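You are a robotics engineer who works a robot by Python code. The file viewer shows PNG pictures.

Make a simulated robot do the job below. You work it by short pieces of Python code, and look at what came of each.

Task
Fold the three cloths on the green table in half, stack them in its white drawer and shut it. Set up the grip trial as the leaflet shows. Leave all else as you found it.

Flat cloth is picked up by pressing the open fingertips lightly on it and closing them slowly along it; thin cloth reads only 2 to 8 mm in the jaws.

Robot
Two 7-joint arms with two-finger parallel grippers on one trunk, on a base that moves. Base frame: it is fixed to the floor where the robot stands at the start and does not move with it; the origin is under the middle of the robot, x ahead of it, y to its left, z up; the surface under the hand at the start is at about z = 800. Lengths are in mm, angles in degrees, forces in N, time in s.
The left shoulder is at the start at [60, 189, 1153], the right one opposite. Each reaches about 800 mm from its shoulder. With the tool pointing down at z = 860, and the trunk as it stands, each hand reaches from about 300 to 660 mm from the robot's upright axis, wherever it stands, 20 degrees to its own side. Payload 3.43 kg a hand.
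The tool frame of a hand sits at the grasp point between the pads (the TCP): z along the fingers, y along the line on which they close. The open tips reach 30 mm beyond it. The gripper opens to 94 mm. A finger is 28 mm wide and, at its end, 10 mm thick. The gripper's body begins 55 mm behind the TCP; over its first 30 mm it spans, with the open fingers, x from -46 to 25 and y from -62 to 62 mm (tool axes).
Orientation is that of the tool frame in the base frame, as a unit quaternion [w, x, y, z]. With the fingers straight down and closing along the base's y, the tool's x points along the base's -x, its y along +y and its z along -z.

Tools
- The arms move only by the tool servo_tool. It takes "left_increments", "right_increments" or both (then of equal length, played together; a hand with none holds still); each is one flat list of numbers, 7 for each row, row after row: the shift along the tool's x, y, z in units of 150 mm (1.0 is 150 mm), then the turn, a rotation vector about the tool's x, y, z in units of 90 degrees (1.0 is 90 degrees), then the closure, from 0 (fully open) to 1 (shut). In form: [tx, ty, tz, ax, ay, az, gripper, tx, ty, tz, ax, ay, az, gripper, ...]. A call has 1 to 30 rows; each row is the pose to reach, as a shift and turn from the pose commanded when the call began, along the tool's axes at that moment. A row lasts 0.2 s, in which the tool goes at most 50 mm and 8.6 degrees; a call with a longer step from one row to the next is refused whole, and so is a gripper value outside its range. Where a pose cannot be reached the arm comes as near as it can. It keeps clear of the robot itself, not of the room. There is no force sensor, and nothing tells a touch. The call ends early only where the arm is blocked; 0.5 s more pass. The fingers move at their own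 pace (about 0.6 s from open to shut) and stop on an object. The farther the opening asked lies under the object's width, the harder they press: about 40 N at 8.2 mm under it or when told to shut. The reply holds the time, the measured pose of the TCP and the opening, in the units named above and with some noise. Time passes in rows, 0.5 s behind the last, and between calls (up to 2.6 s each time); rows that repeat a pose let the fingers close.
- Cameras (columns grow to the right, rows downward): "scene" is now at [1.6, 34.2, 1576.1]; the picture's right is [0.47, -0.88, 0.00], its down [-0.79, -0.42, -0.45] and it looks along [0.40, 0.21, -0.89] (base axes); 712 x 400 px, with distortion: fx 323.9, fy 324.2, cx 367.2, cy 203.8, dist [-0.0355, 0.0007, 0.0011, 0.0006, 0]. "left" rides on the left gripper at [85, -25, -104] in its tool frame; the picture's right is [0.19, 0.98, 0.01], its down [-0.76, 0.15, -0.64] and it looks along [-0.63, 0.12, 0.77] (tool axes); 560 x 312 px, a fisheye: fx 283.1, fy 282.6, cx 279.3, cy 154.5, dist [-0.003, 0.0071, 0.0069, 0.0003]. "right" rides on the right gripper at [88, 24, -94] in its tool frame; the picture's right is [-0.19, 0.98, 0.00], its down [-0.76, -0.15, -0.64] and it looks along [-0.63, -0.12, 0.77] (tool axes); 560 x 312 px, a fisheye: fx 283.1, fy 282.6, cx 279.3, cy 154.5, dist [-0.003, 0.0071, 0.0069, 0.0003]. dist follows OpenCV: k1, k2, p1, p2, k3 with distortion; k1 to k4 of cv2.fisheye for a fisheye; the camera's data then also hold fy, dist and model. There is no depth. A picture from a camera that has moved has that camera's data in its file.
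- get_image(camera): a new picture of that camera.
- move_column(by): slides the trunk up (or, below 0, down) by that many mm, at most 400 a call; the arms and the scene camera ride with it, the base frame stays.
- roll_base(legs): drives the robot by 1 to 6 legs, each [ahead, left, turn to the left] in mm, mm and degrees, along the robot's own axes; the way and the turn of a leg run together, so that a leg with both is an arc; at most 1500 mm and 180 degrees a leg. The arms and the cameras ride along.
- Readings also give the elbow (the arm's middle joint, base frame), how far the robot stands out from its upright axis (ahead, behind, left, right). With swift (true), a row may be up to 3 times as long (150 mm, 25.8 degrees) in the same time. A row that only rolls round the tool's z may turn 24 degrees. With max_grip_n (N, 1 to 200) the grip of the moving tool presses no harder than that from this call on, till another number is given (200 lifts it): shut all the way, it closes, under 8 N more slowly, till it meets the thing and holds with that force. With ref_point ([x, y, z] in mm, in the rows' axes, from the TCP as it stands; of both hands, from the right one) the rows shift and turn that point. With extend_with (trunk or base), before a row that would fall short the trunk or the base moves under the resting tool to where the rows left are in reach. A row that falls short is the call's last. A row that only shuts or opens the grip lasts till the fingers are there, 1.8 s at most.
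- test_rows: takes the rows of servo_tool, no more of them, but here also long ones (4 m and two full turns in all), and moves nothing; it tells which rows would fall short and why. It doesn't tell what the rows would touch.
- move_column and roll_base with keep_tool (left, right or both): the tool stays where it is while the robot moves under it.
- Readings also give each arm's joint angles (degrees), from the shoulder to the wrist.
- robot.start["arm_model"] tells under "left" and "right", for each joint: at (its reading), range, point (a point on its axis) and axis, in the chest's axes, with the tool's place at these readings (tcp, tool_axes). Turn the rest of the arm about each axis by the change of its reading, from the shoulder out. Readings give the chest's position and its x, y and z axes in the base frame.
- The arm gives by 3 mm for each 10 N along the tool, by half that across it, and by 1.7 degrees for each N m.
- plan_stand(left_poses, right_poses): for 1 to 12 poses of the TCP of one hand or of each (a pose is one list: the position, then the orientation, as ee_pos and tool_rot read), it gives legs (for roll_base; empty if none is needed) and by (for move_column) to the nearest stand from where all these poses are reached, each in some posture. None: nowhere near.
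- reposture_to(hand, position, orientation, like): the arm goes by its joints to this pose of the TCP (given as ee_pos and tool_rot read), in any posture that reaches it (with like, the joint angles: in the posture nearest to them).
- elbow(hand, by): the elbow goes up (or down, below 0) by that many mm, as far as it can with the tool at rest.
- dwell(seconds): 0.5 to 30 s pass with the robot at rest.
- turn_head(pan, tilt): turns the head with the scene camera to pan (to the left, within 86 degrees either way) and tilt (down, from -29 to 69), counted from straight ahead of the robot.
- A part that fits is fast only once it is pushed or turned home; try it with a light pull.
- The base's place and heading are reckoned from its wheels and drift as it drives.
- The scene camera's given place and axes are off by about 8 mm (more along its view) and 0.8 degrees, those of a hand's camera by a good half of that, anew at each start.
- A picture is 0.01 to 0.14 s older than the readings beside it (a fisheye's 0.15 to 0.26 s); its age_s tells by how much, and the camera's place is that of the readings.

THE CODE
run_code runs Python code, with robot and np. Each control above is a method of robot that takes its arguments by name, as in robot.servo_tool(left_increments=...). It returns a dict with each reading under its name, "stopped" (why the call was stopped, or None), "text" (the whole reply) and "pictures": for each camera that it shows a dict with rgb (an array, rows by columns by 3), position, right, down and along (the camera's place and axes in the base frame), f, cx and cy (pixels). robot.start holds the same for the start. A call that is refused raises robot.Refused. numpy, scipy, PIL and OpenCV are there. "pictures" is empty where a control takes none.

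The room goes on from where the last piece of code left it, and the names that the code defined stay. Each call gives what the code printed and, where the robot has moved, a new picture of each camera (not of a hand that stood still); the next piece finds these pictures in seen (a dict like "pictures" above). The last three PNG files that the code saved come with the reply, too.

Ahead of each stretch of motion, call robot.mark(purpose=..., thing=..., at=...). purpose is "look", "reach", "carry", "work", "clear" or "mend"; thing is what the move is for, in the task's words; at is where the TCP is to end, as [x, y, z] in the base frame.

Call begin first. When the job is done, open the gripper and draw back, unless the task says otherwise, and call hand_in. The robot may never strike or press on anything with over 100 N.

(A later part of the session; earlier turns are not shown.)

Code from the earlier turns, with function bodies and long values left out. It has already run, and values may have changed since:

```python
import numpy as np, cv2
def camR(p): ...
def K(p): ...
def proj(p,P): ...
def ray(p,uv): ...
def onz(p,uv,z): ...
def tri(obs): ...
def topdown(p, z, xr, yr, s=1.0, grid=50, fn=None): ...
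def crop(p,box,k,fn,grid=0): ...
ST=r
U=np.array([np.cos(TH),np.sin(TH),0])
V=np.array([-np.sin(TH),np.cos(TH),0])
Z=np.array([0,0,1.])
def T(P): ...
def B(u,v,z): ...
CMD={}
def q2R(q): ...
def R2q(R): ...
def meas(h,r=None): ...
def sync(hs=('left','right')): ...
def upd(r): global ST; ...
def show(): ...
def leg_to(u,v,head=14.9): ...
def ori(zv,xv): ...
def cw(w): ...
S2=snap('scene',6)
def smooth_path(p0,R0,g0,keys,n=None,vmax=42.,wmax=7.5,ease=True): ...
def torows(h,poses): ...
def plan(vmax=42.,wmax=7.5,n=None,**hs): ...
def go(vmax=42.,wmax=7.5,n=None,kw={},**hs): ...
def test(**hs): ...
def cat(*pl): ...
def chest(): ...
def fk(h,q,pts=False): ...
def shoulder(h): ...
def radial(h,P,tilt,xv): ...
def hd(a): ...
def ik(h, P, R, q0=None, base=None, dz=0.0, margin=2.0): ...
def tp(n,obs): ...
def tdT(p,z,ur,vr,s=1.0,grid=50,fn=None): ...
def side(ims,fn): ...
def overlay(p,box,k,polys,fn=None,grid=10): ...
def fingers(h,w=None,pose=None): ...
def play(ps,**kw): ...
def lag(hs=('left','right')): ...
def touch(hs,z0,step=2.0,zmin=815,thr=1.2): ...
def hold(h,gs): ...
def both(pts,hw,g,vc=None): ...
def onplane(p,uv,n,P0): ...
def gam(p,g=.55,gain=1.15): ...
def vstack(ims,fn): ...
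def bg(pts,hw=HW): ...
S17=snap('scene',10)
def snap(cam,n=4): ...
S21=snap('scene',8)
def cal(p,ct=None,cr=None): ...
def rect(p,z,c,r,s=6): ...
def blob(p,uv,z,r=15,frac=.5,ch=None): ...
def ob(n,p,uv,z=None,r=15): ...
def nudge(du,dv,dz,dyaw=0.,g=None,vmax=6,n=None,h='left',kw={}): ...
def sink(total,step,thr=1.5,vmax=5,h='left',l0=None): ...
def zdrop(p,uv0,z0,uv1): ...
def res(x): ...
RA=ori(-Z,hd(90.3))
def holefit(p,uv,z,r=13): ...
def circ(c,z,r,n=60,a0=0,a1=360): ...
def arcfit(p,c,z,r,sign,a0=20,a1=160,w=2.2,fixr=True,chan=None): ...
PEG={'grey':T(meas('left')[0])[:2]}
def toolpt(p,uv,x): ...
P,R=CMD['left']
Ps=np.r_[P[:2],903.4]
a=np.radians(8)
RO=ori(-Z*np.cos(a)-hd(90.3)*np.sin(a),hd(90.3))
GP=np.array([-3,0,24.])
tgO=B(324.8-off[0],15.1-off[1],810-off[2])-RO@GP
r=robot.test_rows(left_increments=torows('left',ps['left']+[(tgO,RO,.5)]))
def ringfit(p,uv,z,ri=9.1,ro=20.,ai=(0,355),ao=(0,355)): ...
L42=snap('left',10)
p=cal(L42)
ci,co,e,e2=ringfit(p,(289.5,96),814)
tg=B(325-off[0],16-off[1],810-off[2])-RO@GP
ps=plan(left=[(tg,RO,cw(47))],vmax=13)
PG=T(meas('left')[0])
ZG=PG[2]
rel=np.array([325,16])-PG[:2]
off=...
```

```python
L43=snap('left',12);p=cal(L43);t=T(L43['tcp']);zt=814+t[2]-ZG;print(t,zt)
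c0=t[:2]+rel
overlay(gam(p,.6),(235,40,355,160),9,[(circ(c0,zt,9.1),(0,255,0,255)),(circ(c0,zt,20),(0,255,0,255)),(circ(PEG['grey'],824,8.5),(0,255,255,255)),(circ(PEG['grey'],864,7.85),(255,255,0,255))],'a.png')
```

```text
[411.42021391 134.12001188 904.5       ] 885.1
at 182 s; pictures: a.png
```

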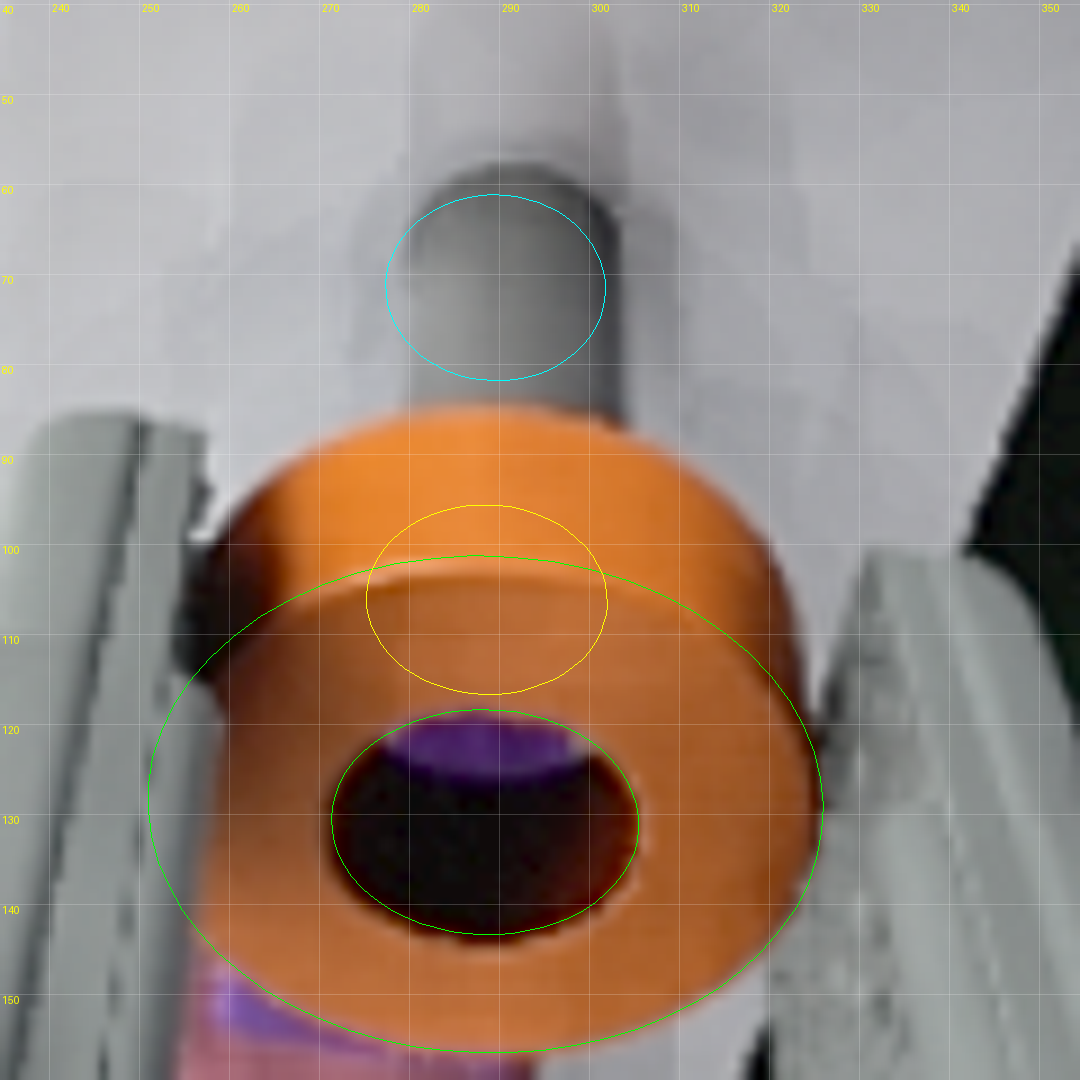

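```python
ci,co,e,e2=ringfit(p,(288.3,131.5),zt,ai=(180,360),ao=(250,300));print('ring',ci.round(2),co.round(2),e,e2)
h0=T(onz(p,(291.3,68),824))[:2];h,e=arcfit(p,h0,824,8.3,1,-10,130,w=1.3);print('foot',h0.round(2),h.round(2),e)
crop(gam(p,.6),(295,0,350,40),16,'a.png',5)
b0=T(onz(p,(322,14),884))[:2];b,e=arcfit(p,b0,882.5,7.85,1,170,370,w=1.5);print('black top',b0.round(2),b.round(2),e)
print('stand holes',[blob(p,uv,824,13)[1].round(1) for uv in[(137,62),(145,102.5)]])
```

```text
ring [411.32 127.16] [411.14 127.93] 0.13 0.17
foot [411.63 131.83] [411.83 131.86] 0.1349582833023116
black top [411.4  193.99] [411.45 192.83] 0.058560152829046856
stand holes [array([296.9, 119. ]), array([298.5,  79.4])]
at 182 s; pictures: a.png
```

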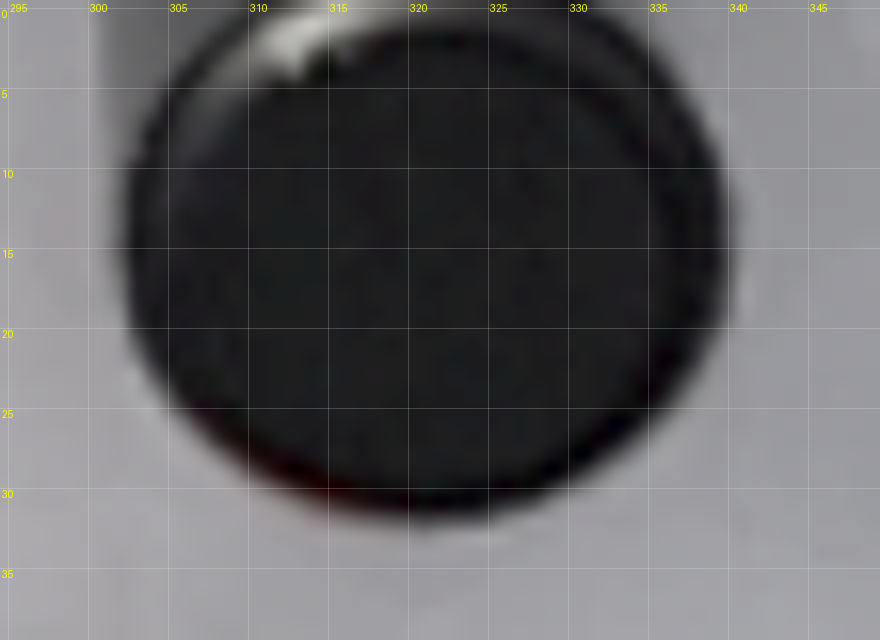

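```python
L0lag=np.array(lag(('left',))['left'])
P,R=CMD['left'];P1=P+0.5*U+3.5*V
play({'left':[(P1,R,1),(P1-1*Z,R,1),(P1-3*Z,R,1),(P1-5.5*Z,R,1),(P1-8*Z,R,1)]})
l=np.array(lag(('left',))['left'])-L0lag;print(l)
if l[2]<1.2:
    sink(0,[38],l0=L0lag,vmax=9)
print('rest',meas('left')[0][2]-ZG);show()
```

```text
[-0.6 -0.3 -0.9]
down 38 z 858.9 lag [-0.5 -0.2  0.4] 38.0
rest 25.5
left T [411.5 137.4 858.9] cmd [410.1 137.5 859.3] z [ 0.001 -0.135 -0.991] x [-0.007  0.991 -0.135] w 38.0 q [-5.8, 63.2, 19.1, 61.5, 13.3, 36.1, -94.9]
right T [ 199.3 -256.6  976. ] cmd [ 198.2 -256.4  976.5] z [ 0.002  0.001 -1.   ] x [ 0.001 -1.    -0.001] w 91.6 q [18.8, -0.7, 58.4, 99.0, 0.4, 23.1, -108.9]
base [-135.8   25.6    0. ] 15.3 chest z 1202.1 t 184.5 stopped None
at 185 s; pictures: scene, left
```

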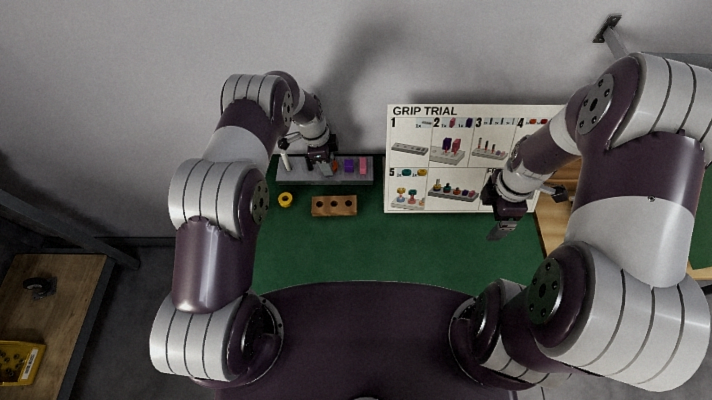

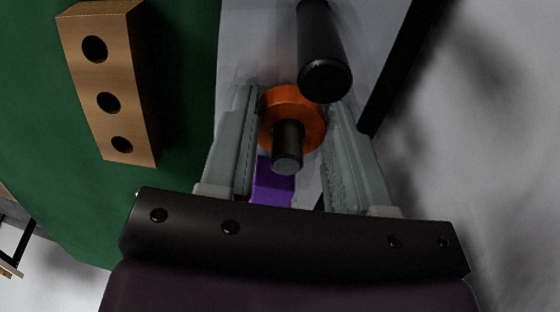

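```python
P,R=CMD['left']
robot.mark(purpose='clear',thing='orange ring',at=(P+42*Z).tolist())
play({'left':[(P,R,cw(42)),(P,R,cw(50)),(P+8*Z,R,cw(50)),(P+26*Z,R,cw(50)),(P+42*Z,R,cw(50))]})
robot.mark(purpose='reach',thing='red ring',at=B(286,331,833).tolist())
go(vmax=38,left=[(B(352,150,905),RA,cw(52)),(B(305,262,890),RA,cw(54)),(B(286,325,868),RA,cw(54)),(B(285,330.5,861),RA,cw(54))]);show()
```

```text
left T [286.7 331.4 859.8] cmd [285.  330.5 861. ] z [ 0.001 -0.002 -1.   ] x [-0.007  1.    -0.002] w 54.0 q [17.7, 44.6, 33.0, 86.1, 0.5, 16.2, -108.1]
right T [ 200.  -256.1  976. ] cmd [ 198.2 -256.4  976.5] z [ 0.002  0.001 -1.   ] x [ 0.001 -1.    -0.001] w 91.6 q [18.8, -0.6, 58.4, 98.9, 0.4, 23.1, -108.9]
base [-135.8   25.6    0. ] 15.3 chest z 1201.8 t 188.6 stopped None
at 189 s; pictures: scene, left
```

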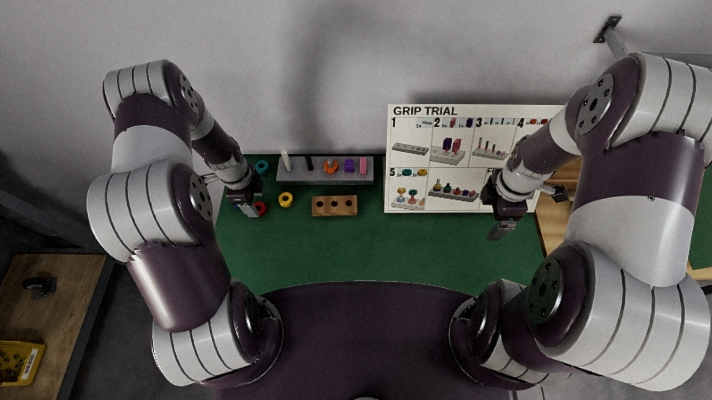

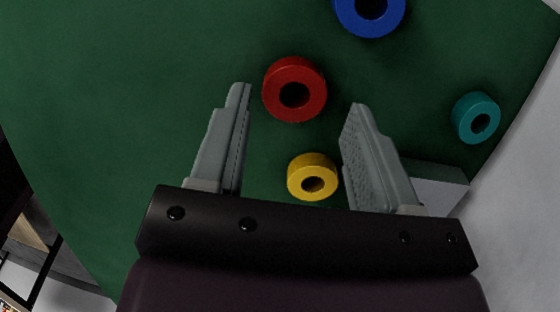

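```python
L44=snap('left',10);p=cal(L44)
def findring(p,c,z=814):
    uv=proj(p,B(c[0],c[1],z));uv,cc,d=blob(p,uv,z,15);ci,co,e,e2=ringfit(p,uv,z);return ci,co,e,e2
ci,co,e,e2=findring(p,(286,331));print('red',ci,co,e,e2,T(L44['tcp']))
overlay(gam(p,.7),(200,0,560,200),3,[(circ(ci,814,9.1),(0,255,0,255)),(circ(co,814,20),(0,255,0,255))],'a.png')
```

```text
red [283.8924462  335.04512243] [283.79591251 335.41605364] 0.18 0.34 [286.66125252 331.43410553 859.8       ]
at 189 s; pictures: a.png
```

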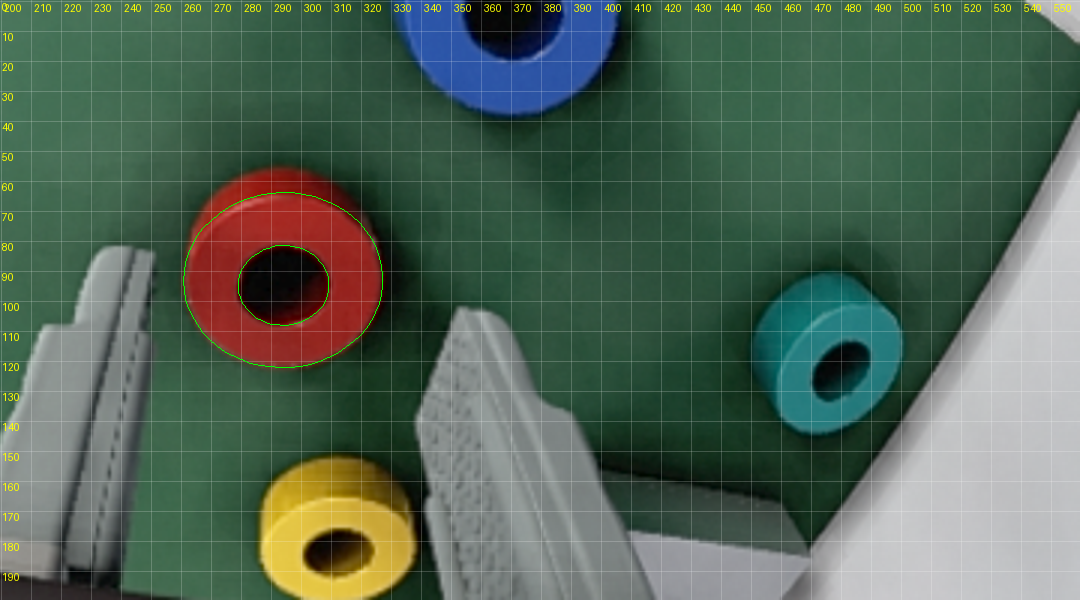

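```python
print('teal',findring(p,(432,347)),'yellow',findring(p,(318,258)),'blue',T(onz(p,(371,5),814)).round(1))
def pickring(c,R=None):
    global ZG,rel
    R=RA if R is None else R
    off=T(meas('left')[0])-T(CMD['left'][0]);tg=B(c[0]-off[0],c[1]-off[1],832.3-off[2])
    ps=plan(left=[(tg+18*Z,R,cw(52)),(tg,R,cw(49))],vmax=13);ps['left']+=[(tg,R,cw(42)),(tg,R,1)]
    play(ps);PG=T(meas('left')[0]);ZG=PG[2];rel=np.array([0,c[1]-PG[1]]);print('grip',PG.round(1),ST['left_gripper_width'],rel)
    return tg,36<ST['left_gripper_width']<42
tg,ok=pickring((ci+co)/2)
if ok:
    off=np.array([1.4,0.3,-0.9]);pg=PEG['black']
    tg2=B(pg[0]-rel[0]-off[0],pg[1]-rel[1]-off[1],ZG+86+5-off[2])
    robot.mark(purpose='carry',thing='red ring',at=(tg2-65*Z).tolist())
    go(vmax=34,left=[(tg+25*Z,RA,1),(B(312,262,912),RA,1),(B(360,203,932),RA,1),(tg2+6*Z-8*U,RA,1),(tg2,RA,1)]);show()
```

```text
teal (array([425.11052106, 348.14909399]), array([424.96022349, 348.13731145]), np.float64(0.17), np.float64(0.25)) yellow (array([316.18111555, 262.70330477]), array([314.30038015, 263.14966323]), np.float64(0.78), np.float64(0.44)) blue [311.9 398.7 814. ]
grip [283.2 334.4 832.7] 38.0 [0.        0.8094859]
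left T [411.1 188.6 923.8] cmd [409.4 188.6 924.6] z [ 0.  0. -1.] x [-0.007  1.     0.   ] w 38.0 q [-3.1, 52.8, 19.2, 67.7, 0.1, 40.1, -86.9]
right T [ 199.7 -256.6  975.9] cmd [ 198.2 -256.4  976.5] z [ 0.002  0.001 -1.   ] x [ 0.001 -1.    -0.001] w 91.6 q [18.8, -0.8, 58.4, 99.1, 0.4, 23.1, -108.9]
base [-135.8   25.6    0. ] 15.3 chest z 1201.9 t 193.1 stopped None
at 193 s; pictures: scene, left
```

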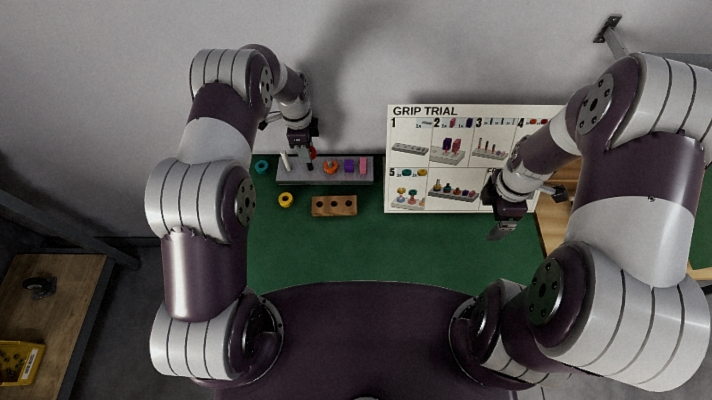

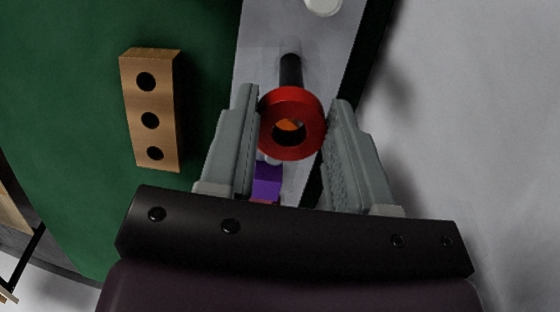

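```python
L45=snap('left',12);p=cal(L45);t=T(L45['tcp']);zt=814+t[2]-ZG;print(t,zt)
c0=t[:2]+rel
ci,co,e,e2=ringfit(p,proj(p,B(*c0,zt)),zt,ai=(180,360),ao=(240,300));print('ring',c0.round(2),ci.round(2),co.round(2),e,e2)
h,e=arcfit(p,PEG['black'],824,8.3,1,-10,190,w=3);h,e=arcfit(p,h,824,8.3,1,-10,190,w=1.2);print('foot',h.round(2),e)
overlay(gam(p,.6),(235,0,375,160),7,[(circ(ci,zt,9.1),(0,255,0,255)),(circ(ci,zt,20),(0,255,0,255)),(circ(h,824,8.3),(0,255,255,255)),(circ(h,884,7.85),(255,255,0,255)),(circ(PEG['white'],904,7.85),(255,0,255,255))],'a.png')
```

```text
[411.1262209  188.62839259 923.8       ] 905.0999999999999
ring [411.13 189.44] [410.86 189.12] [409.63 186.34] 0.83 0.49
foot [411.29 191.87] 0.13682093926116565
at 193 s; pictures: a.png
```

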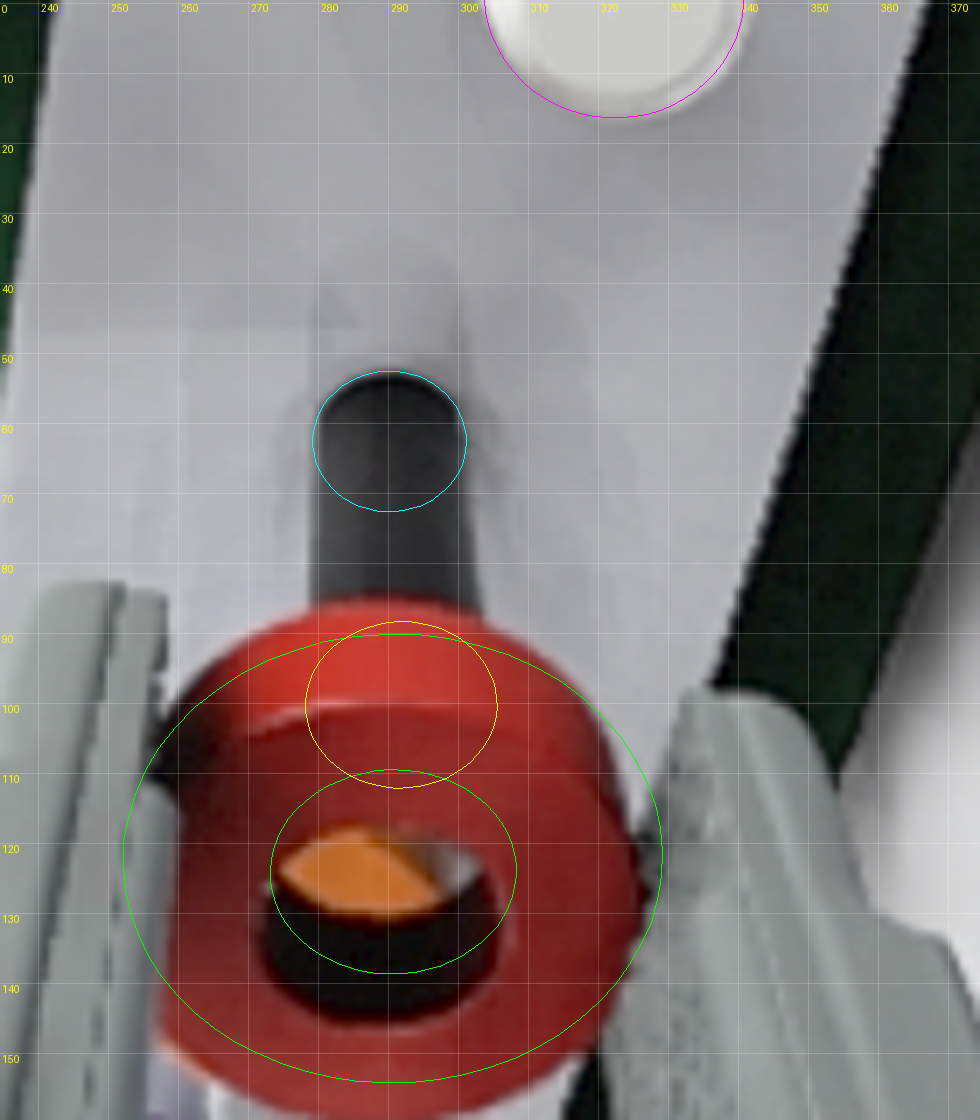

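```python
upd(robot.dwell(seconds=0.5))
L46=snap('left',12);p=cal(L46);t=T(L46['tcp']);zt=814+t[2]-ZG;print(t,zt)
def inhand(p,uv,zt):
    ch=lambda a:a[...,:].max(2)
    c0=T(onz(p,uv,zt))[:2];ci,e=arcfit(p,c0,zt,9.1,1,190,350,w=1.5,chan=ch);return c0,ci,e
c0,ci,e=inhand(p,(289.3,131.7),zt);print('ring',c0.round(2),ci.round(2),e)
h,e=arcfit(p,PEG['black'],824,8.3,1,-10,190,w=3);h,e=arcfit(p,h,824,8.3,1,-10,190,w=1.2);print('foot',h.round(2),e)
w_,e=arcfit(p,PEG['white'],902.5,7.85,-1,200,340,w=2.5);print('white top',w_.round(2),e)
overlay(gam(p,.6),(235,0,375,170),6,[(circ(ci,zt,9.1),(0,255,0,255)),(circ(ci,zt,20),(0,255,0,255)),(circ(ci,zt-16,20,a0=0,a1=180),(0,255,0,255)),(circ(h,824,8.3),(0,255,255,255)),(circ(h,884,7.85),(255,255,0,255)),(circ(w_,902.5,7.85),(255,0,255,255))],'a.png')
```

```text
[411.15193418 188.7250302  923.8       ] 905.0999999999999
ring [411.21 184.65] [410.91 183.65] 0.16513198653949487
foot [410.13 191.88] 0.14118434973591207
white top [409.07 255.34] 0.5598851915756877
at 194 s; pictures: scene, a.png
```

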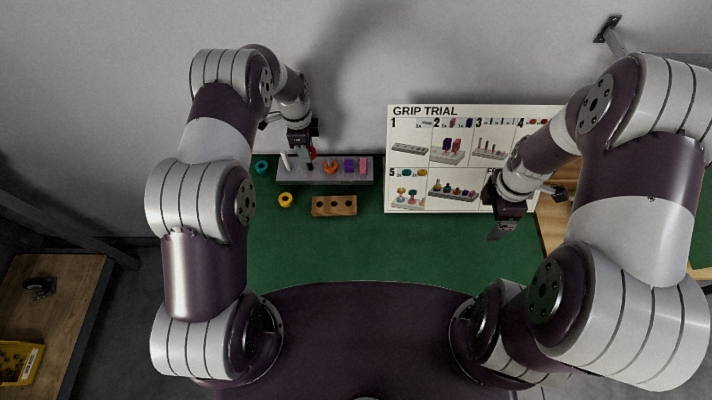

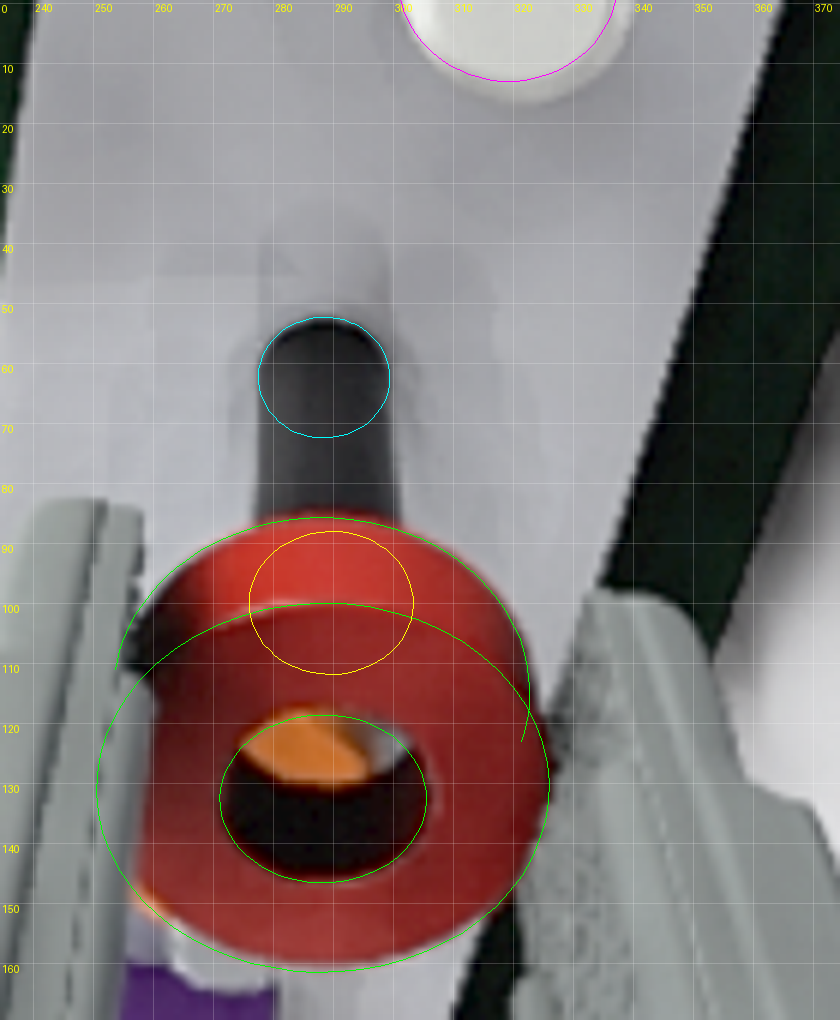

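```python
def thread(du,dv,rest):
    global L0lag
    L0lag=np.array(lag(('left',))['left'])
    P,R=CMD['left'];P1=P+du*U+dv*V
    rows=[(P1,R,1),(P1-1*Z,R,1),(P1-3*Z,R,1),(P1-5.5*Z,R,1),(P1-8*Z,R,1)]
    if np.hypot(du,dv)>4: rows=[((P+P1)/2,R,1)]+rows
    play({'left':rows})
    l=np.array(lag(('left',))['left'])-L0lag;print(l.round(1))
    if l[2]>=1.2: return False
    d=meas('left')[0][2]-(ZG+rest)
    sink(0,[d+0.3],l0=L0lag,vmax=11)
    print('rest',round(meas('left')[0][2]-ZG,1));return abs(meas('left')[0][2]-ZG-rest)<1.5
ok=thread(-0.8,7.2,26);print(ok);show();RV={'black':T(meas('left')[0])[:2]+(np.array([411.1,184.3])-t[:2])};print(RV)
```

```text
[ 0.1 -0.2  0.6]
down 57.99999999999993 z 858.7 lag [-0.4 -0.3  0.9] 38.0
rest 26.0
True
left T [409.9 195.7 858.7] cmd [408.6 195.8 858.6] z [ 0.001 -0.002 -1.   ] x [-0.008  1.    -0.002] w 38.0 q [-2.2, 62.0, 20.1, 62.3, 0.2, 35.4, -87.8]
right T [ 199.4 -256.7  975.7] cmd [ 198.2 -256.4  976.5] z [ 0.002  0.001 -1.   ] x [ 0.001 -1.    -0.001] w 91.6 q [18.8, -0.7, 58.4, 99.0, 0.4, 23.1, -108.9]
base [-135.8   25.6    0. ] 15.3 chest z 1202.0 t 196.8 stopped None
{'black': array([409.84652164, 191.25620529])}
at 197 s; pictures: scene, left
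```

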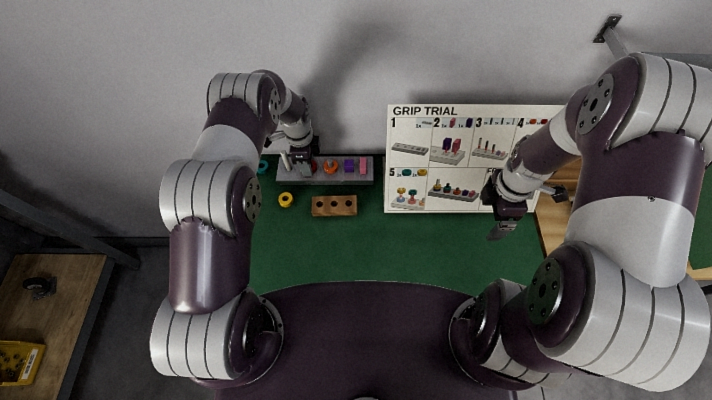

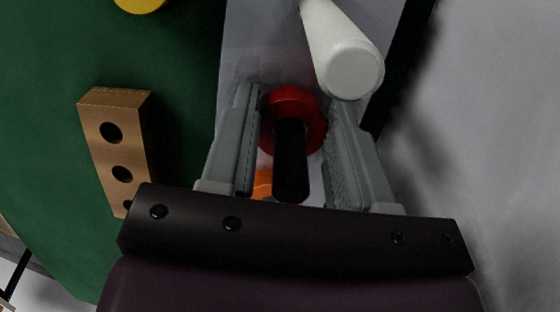

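```python
def soft(ps,h='left'):
    r=ps[h];a,b=r[-2],r[-1]
    ps[h]=r[:-1]+[(a[0]+.8*(b[0]-a[0]),b[1],b[2]),b,b];return ps
P,R=CMD['left']
robot.mark(purpose='clear',thing='red ring',at=(P+64*Z).tolist())
play({'left':[(P,R,cw(42)),(P,R,cw(50)),(P+8*Z,R,cw(50)),(P+30*Z,R,cw(50)),(P+52*Z,R,cw(50)),(P+64*Z,R,cw(50))]})
robot.mark(purpose='reach',thing='blue ring',at=B(312,395,833).tolist())
play(soft(plan(vmax=38,left=[(B(352,208,926),RA,cw(52)),(B(322,310,900),RA,cw(54)),(B(311,388,868),RA,cw(54)),(B(310.5,394.5,861),RA,cw(54))])));show()
L47=snap('left',10);p=cal(L47)
ci,co,e,e2=findring(p,(312,395));print('blue',ci,co,e,e2,T(L47['tcp']));TEAL=findring(p,(426,345));print('teal',TEAL)
overlay(gam(p,.7),(200,0,560,220),3,[(circ(ci,814,9.1),(0,255,0,255)),(circ(co,814,20),(0,255,0,255)),(circ(TEAL[0],814,20),(0,255,0,255))],'a.png')
```

```text
left T [311.9 395.4 859.6] cmd [310.5 394.5 861. ] z [-0.002 -0.001 -1.   ] x [-0.007  1.    -0.001] w 54.0 q [24.7, 51.1, 28.4, 75.6, 0.1, 24.9, -114.8]
right T [ 199.6 -255.8  976.1] cmd [ 198.2 -256.4  976.5] z [ 0.002  0.001 -1.   ] x [ 0.001 -1.    -0.001] w 91.6 q [18.8, -0.7, 58.4, 99.0, 0.4, 23.1, -108.9]
base [-135.8   25.6    0. ] 15.3 chest z 1201.9 t 201.3 stopped None
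blue [311.86361172 396.34550193] [311.95568059 396.38698294] 0.28 0.19 [311.85779332 395.40624268 859.6       ]
teal (array([427.5361115 , 344.20103669]), array([427.18740475, 344.13311829]), np.float64(0.55), np.float64(0.51))
at 201 s; pictures: scene, left, a.png
```

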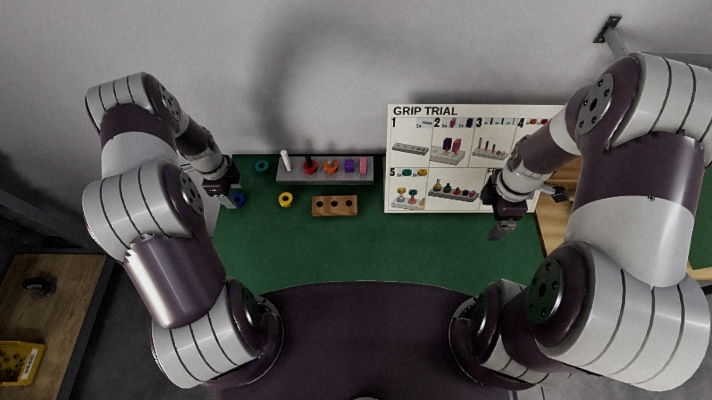

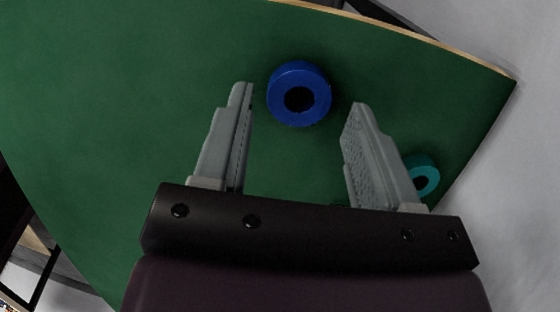

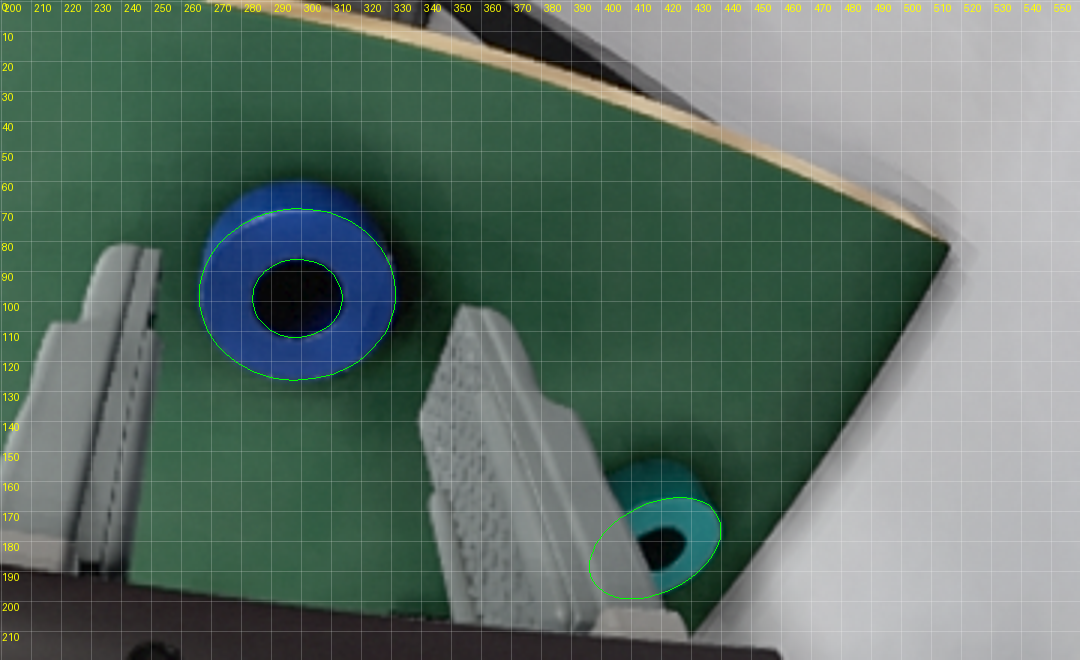

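```python
print('back edge',T(onz(p,[(516,83),(431,211)],798)).round(1))
tg,ok=pickring((ci+co)/2)
if ok:
    off=np.array([1.5,0.3,-0.9]);pg=PEG['white']+[-.4,.3]
    tg2=B(pg[0]-rel[0]-off[0],pg[1]-rel[1]-off[1],ZG+106+5-off[2])
    ps=soft(plan(vmax=34,left=[(tg+25*Z,RA,1),(B(345,335,925),RA,1),(B(385,280,951),RA,1),(tg2+5*Z,RA,1),(tg2,RA,1)]))
    r=robot.test_rows(left_increments=torows('left',ps['left']));print(r['text'])
    if 'every row' in r['text']:
        robot.mark(purpose='carry',thing='blue ring',at=(tg2-85*Z).tolist())
        play(ps);show()
        L48=snap('left',12);p=cal(L48);t=T(L48['tcp']);zt=814+t[2]-ZG;print(t,zt)
        c0=t[:2]+rel
        overlay(gam(p,.6),(235,25,375,170),6,[(circ(c0,zt,9.1),(0,255,0,255)),(circ(c0,zt,20),(0,255,0,255)),(circ(c0,zt-16,20,a0=0,a1=180),(0,255,0,255)),(circ(pg,824,8.3),(0,255,255,255)),(circ(pg,904,7.85),(255,255,0,255))],'a.png')
```

```text
back edge [[481.  449.6 798. ]
 [481.7 294.4 798. ]]
grip [311.5 396.5 832.2] 37.2 [ 0.       -0.160656]
every row is in reach
left T [410.4 254.7 943.4] cmd [408.5 254.5 944.1] z [-0.002 -0.004 -1.   ] x [-0.007  1.    -0.004] w 37.2 q [4.7, 50.1, 19.6, 68.1, 0.3, 42.2, -94.8]
right T [ 199.5 -256.2  976. ] cmd [ 198.2 -256.4  976.5] z [ 0.002  0.001 -1.   ] x [ 0.001 -1.    -0.001] w 91.6 q [18.8, -0.7, 58.4, 99.0, 0.4, 23.1, -108.9]
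base [-135.8   25.6    0. ] 15.3 chest z 1201.9 t 205.7 stopped None
[410.40072322 254.73779928 943.4       ] 925.2
at 206 s; pictures: scene, left, a.png
```

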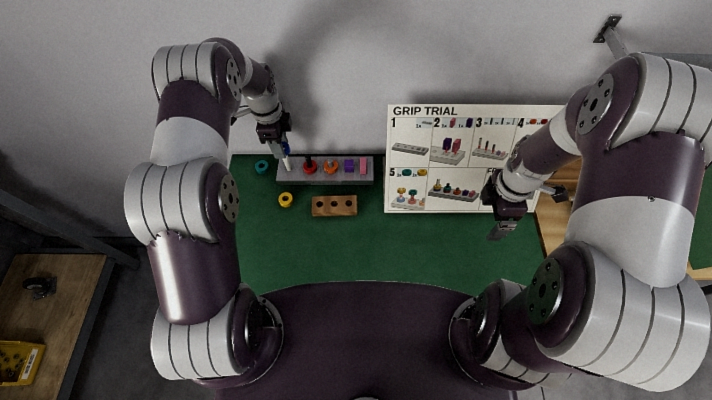

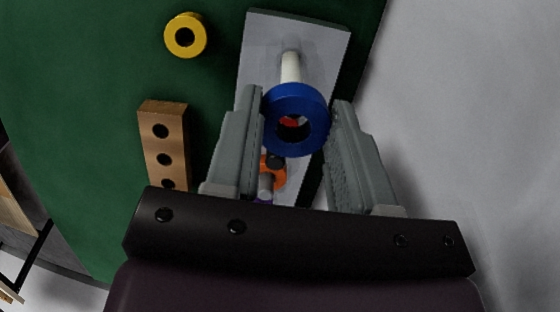

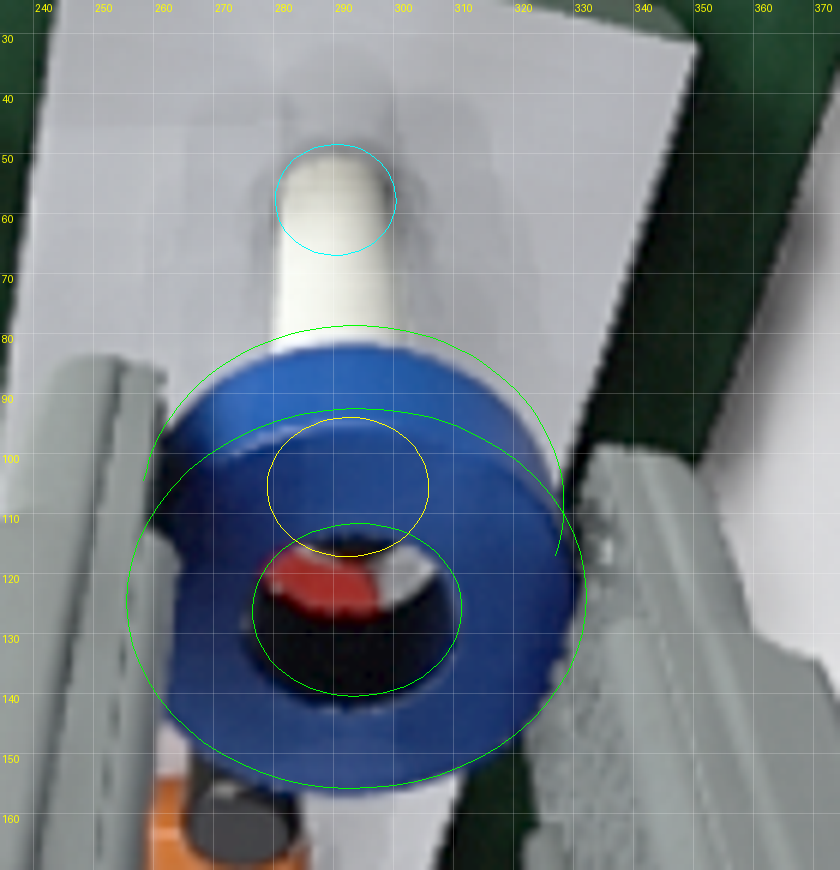

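```python
c0,ci,e=inhand(p,(292.7,128.2),zt);print('ring',c0.round(2),ci.round(2),e)
h,e=arcfit(p,pg+[-.2,-.7],824,8.0,-1,20,160,w=1.0);print('foot',h.round(2),e)
rc=(c0+ci)/2;tgt=(np.array(pg)+[-.2,-.5]+h)/2;d=tgt-rc;print(d)
ok=thread(d[0],d[1],26);print(ok);show();RV['white']=T(meas('left')[0])[:2]+(rc-t[:2]);print(RV)
```

```text
ring [409.94 253.45] [409.84 252.8 ] 0.2078274128517071
foot [409.61 252.75] 0.18364663073663484
[-0.18821496  0.31102413]
[-0.2  0.1 -0.5]
down 76.99999999999993 z 858.3 lag [-0.4  0.4 -0.1] 37.2
rest 26.1
True
left T [409.8 255.5 858.3] cmd [408.3 254.8 859.1] z [-0.    -0.003 -1.   ] x [-0.007  1.    -0.003] w 37.2 q [4.8, 62.1, 20.7, 61.1, 0.4, 36.2, -95.0]
right T [ 199.5 -256.3  976. ] cmd [ 198.2 -256.4  976.5] z [ 0.002  0.001 -1.   ] x [ 0.001 -1.    -0.001] w 91.6 q [18.8, -0.7, 58.4, 99.0, 0.4, 23.1, -108.9]
base [-135.8   25.6    0. ] 15.3 chest z 1202.0 t 209.1 stopped None
{'black': array([409.84652164, 191.25620529]), 'white': array([409.2724697 , 253.91284672])}
at 209 s; pictures: scene, left
```

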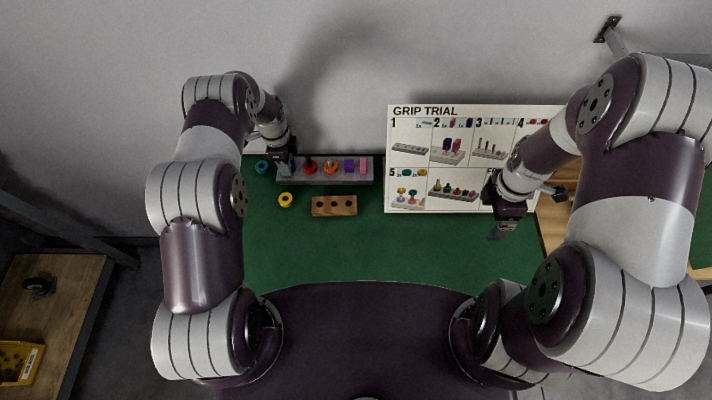

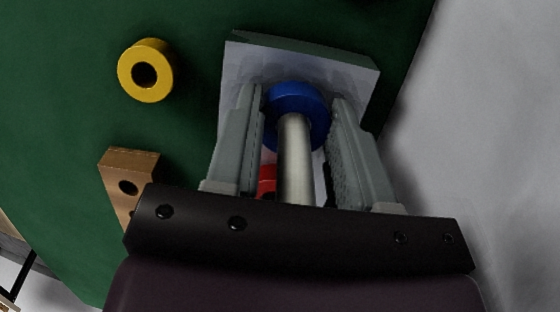

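```python
def toolpt_z(p,uv,z):
    P=onplane(cal(p),uv,p['R'][:,2],p['tcp']+z*p['R'][:,2]);return ((P-p['tcp'])@p['R']).round(1)
print(toolpt_z(L47,[(159,182),(459,216)],-55))
crop(gam(L47,.6),(300,0,560,120),5,'a.png',10)
S49=snap('scene',8);crop(gam(S49,.6),(60,215,220,275),8,'b.png',10)
print('scene back edge',T(onz(S49,(380,152.8),798)).round(1))
```

```text
[[ 22.  -48.1 -55. ]
 [ 23.6  49.6 -55. ]]
scene back edge [493.5 -12.6 798. ]
at 209 s; pictures: a.png, b.png
```

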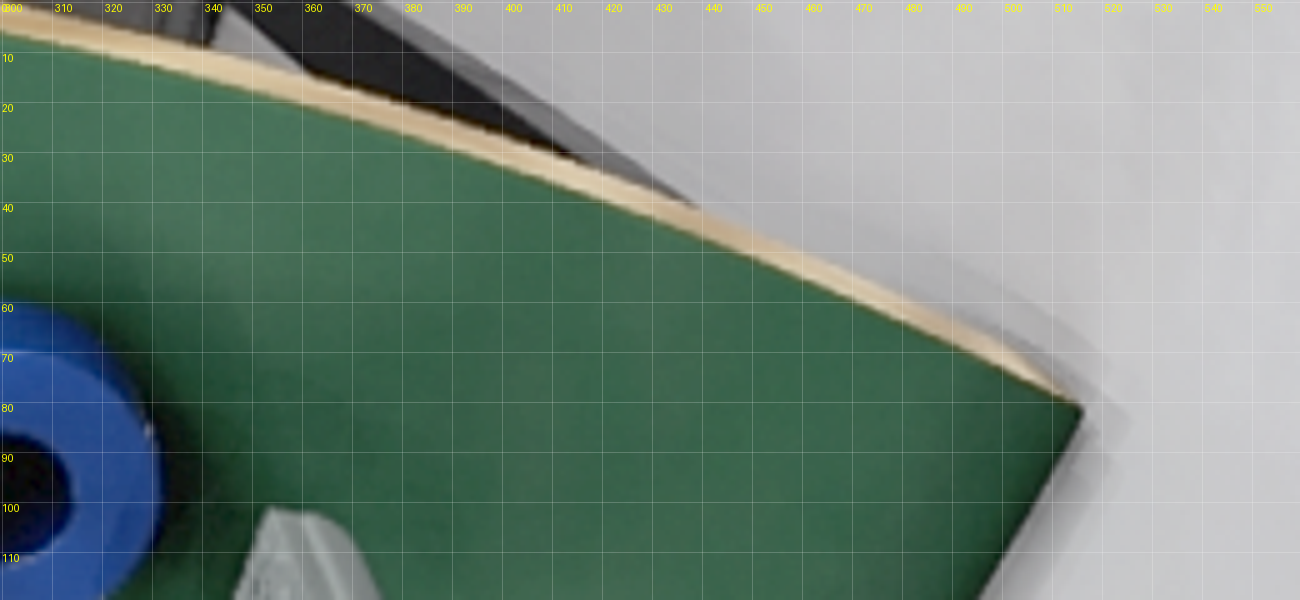

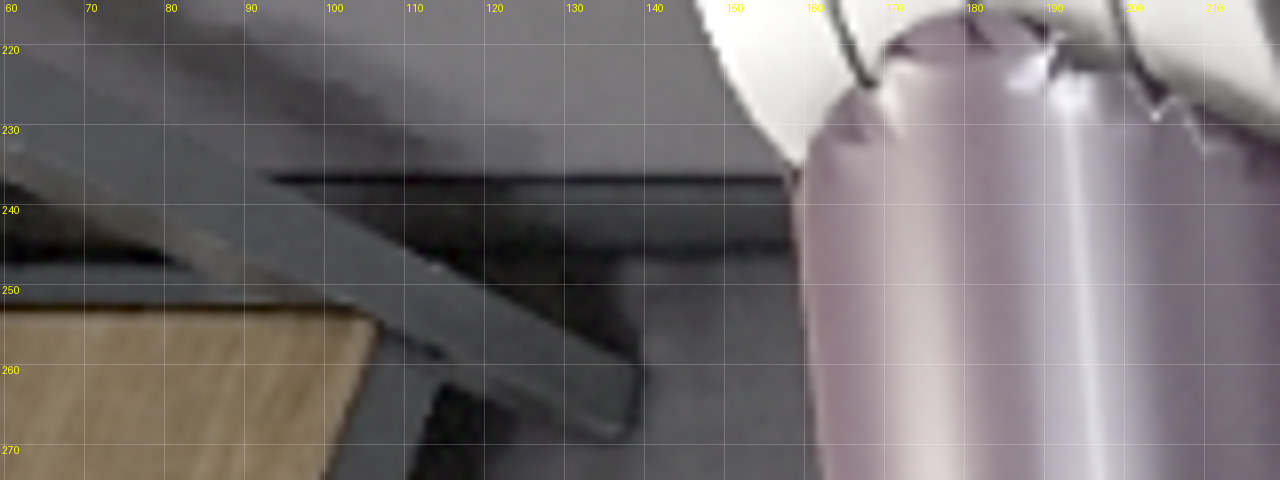

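```python
p=cal(L47)
print('L47 skirting top',T(onz(p,(343,3),90)).round(),'bottom',T(onz(p,(337.5,3),0)).round())
print('S49 top',[T(onz(S49,(145,236.3),z)).round() for z in (80,100)],'bottom',T(onz(S49,(145,246),0)).round())
print('S2 top',[T(onz(S2,(218,207.5),z)).round() for z in (80,100)],'back edge',T(onz(S2,(280,115.5),798)).round())
for z in (80,100):
    a=T(onz(S49,(145,236.3),z))[0];b=T(onz(S17,(220,183.5),z))[0];print(z,a,b)
print('plate hole in scene',T(onz(S21,(331,167.2),824)).round(1),'vs',PEG['grey'])
```

```text
L47 skirting top [483. 378.  90.] bottom [485. 362.   0.]
S49 top [array([ 492., 1189.,   80.]), array([ 484., 1173.,  100.])] bottom [ 468. 1230.   -0.]
S2 top [array([523., 976.,  80.]), array([507., 961., 100.])] back edge [515. 418. 798.]
80 491.74919445007856 511.69450865142915
100 483.75572173949723 499.48588107200413
plate hole in scene [417.3 135.1 824. ] vs [411.09471051 128.61873498]
at 209 s; pictures: none, as the robot has not moved
```

```python
P,R=CMD['left'];RB=ori(-Z,hd(180.3))
robot.mark(purpose='clear',thing='blue ring',at=(P+84*Z).tolist())
play({'left':[(P,R,cw(42)),(P,R,cw(50)),(P+8*Z,R,cw(50)),(P+26*Z,R,cw(50)),(P+46*Z,ori(-Z,hd(96)),cw(50)),(P+66*Z,ori(-Z,hd(103.5)),cw(50)),(P+84*Z,ori(-Z,hd(111)),cw(50))]})
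robot.mark(purpose='reach',thing='teal ring',at=B(422.5,344.5,833).tolist())
ps=soft(plan(vmax=34,wmax=8,left=[(B(406,290,945),ori(-Z,hd(132)),cw(52)),(B(408,335,912),ori(-Z,hd(165)),cw(54)),(B(417,344,878),RB,cw(54)),(B(420.5,344,861),RB,cw(54))]))
r=robot.test_rows(left_increments=torows('left',ps['left']+[(B(421,344,833),RB,.5)]));print(r['text'])
if 'every row' in r['text']:
    play(ps);show()
    L50=snap('left',10);p=cal(L50)
    ci,co,e,e2=findring(p,(427,344.5));print('teal',ci,co,e,e2,T(L50['tcp']))
    overlay(gam(p,.6),(180,0,480,220),4,[(circ(ci,814,9.1),(0,255,0,255)),(circ(co,814,20),(0,255,0,255))],'a.png')
```

```text
every row is in reach
left T [422.1 344.6 859.7] cmd [420.5 344.  861. ] z [-0.004 -0.003 -1.   ] x [-1.    -0.007  0.004] w 53.2 q [14.5, 68.3, 16.2, 52.8, 0.2, 42.9, -14.6]
right T [ 199.7 -256.1  976. ] cmd [ 198.2 -256.4  976.5] z [ 0.002  0.001 -1.   ] x [ 0.001 -1.    -0.001] w 91.6 q [18.8, -0.7, 58.4, 99.0, 0.4, 23.1, -108.9]
base [-135.8   25.6    0. ] 15.3 chest z 1201.9 t 214.3 stopped None
teal [423.75348806 341.98560496] [423.981906   342.07317505] 0.26 0.17 [422.08801031 344.55253817 859.7       ]
at 214 s; pictures: scene, left, a.png
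```

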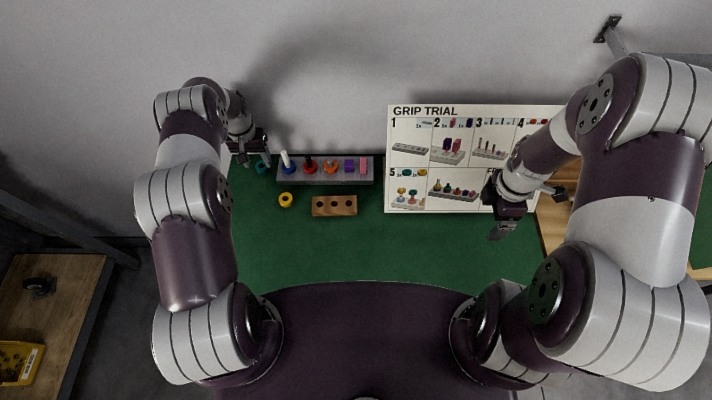

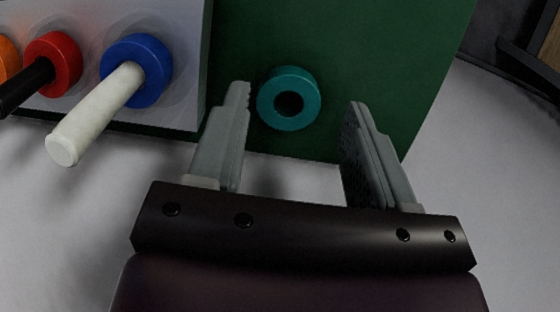

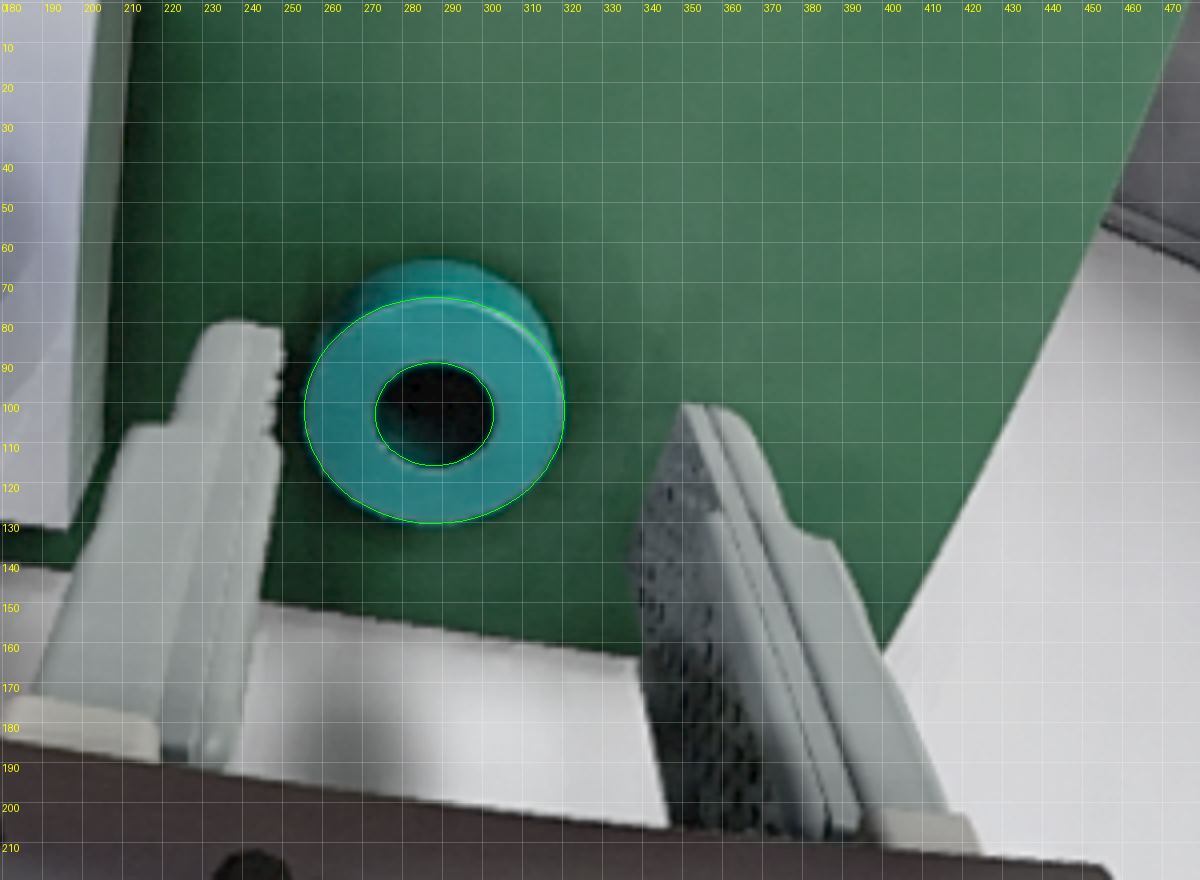

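```python
c=(ci+co)/2;off=T(meas('left')[0])-T(CMD['left'][0]);tg=B(c[0]-2.5-off[0],c[1]-off[1],832.3-off[2])
ps=plan(left=[(tg+18*Z,RB,cw(52)),(tg,RB,cw(49))],vmax=13);ps['left']+=[(tg,RB,cw(42)),(tg,RB,1)]
play(ps);PG=T(meas('left')[0]);ZG=PG[2];rel=np.array([0,PG[0]-c[0]]);print(PG,ST['left_gripper_width'],rel)
if 36<ST['left_gripper_width']<42:
    off=np.array([1.5,0.0,-0.8]);pg=RV['black']+[.2,.2]
    tg2=B(pg[0]-rel[0]-off[0],pg[1]-rel[1]-off[1],ZG+86+5-off[2])
    ps=soft(plan(vmax=34,wmax=8,left=[(tg+25*Z-2*U,RB,1),(B(408,338,905),ori(-Z,hd(165)),1),(B(405,315,950),ori(-Z,hd(140)),1),(B(406,255,958),ori(-Z,hd(112)),1),(B(408,203,952),RA,1),(tg2+8*Z,RA,1),(tg2,RA,1)]))
    r=robot.test_rows(left_increments=torows('left',ps['left']));print(r['text'],len(ps['left']))
    if 'every row' in r['text']:
        robot.mark(purpose='carry',thing='teal ring',at=(tg2-49*Z).tolist())
        play(ps);show()
        L51=snap('left',12);p=cal(L51);t=T(L51['tcp']);zt=814+t[2]-ZG;print(t,zt)
        c0=t[:2]+rel
        overlay(gam(p,.6),(235,0,375,170),6,[(circ(c0,zt,9.1),(0,255,0,255)),(circ(c0,zt,20),(0,255,0,255)),(circ(c0,zt-16,20,a0=0,a1=180),(0,255,0,255)),(circ(pg,840,7.85),(0,255,255,255)),(circ(pg,840,20),(0,255,255,255)),(circ(pg,884,7.85),(255,255,0,255)),(circ(RV['white'],902.5,7.85),(255,0,255,255))],'a.png')
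```

```text
[421.2456876  341.77576082 832.6       ] 37.6 [ 0.         -2.62200943]
every row is in reach 17
left T [409.6 194.3 923.4] cmd [408.5 194.1 924.4] z [ 0.  0. -1.] x [-0.001  1.     0.   ] w 37.6 q [-2.5, 51.7, 21.4, 66.7, 0.0, 40.1, -87.7]
right T [ 199.8 -256.5  975.7] cmd [ 198.2 -256.4  976.5] z [ 0.002  0.001 -1.   ] x [ 0.001 -1.    -0.001] w 91.6 q [18.8, -0.7, 58.4, 99.0, 0.4, 23.1, -108.9]
base [-135.8   25.6    0. ] 15.3 chest z 1202.1 t 220.0 stopped None
[409.63510751 194.3025957  923.4       ] 904.8000000000001
at 220 s; pictures: scene, left, a.png
```

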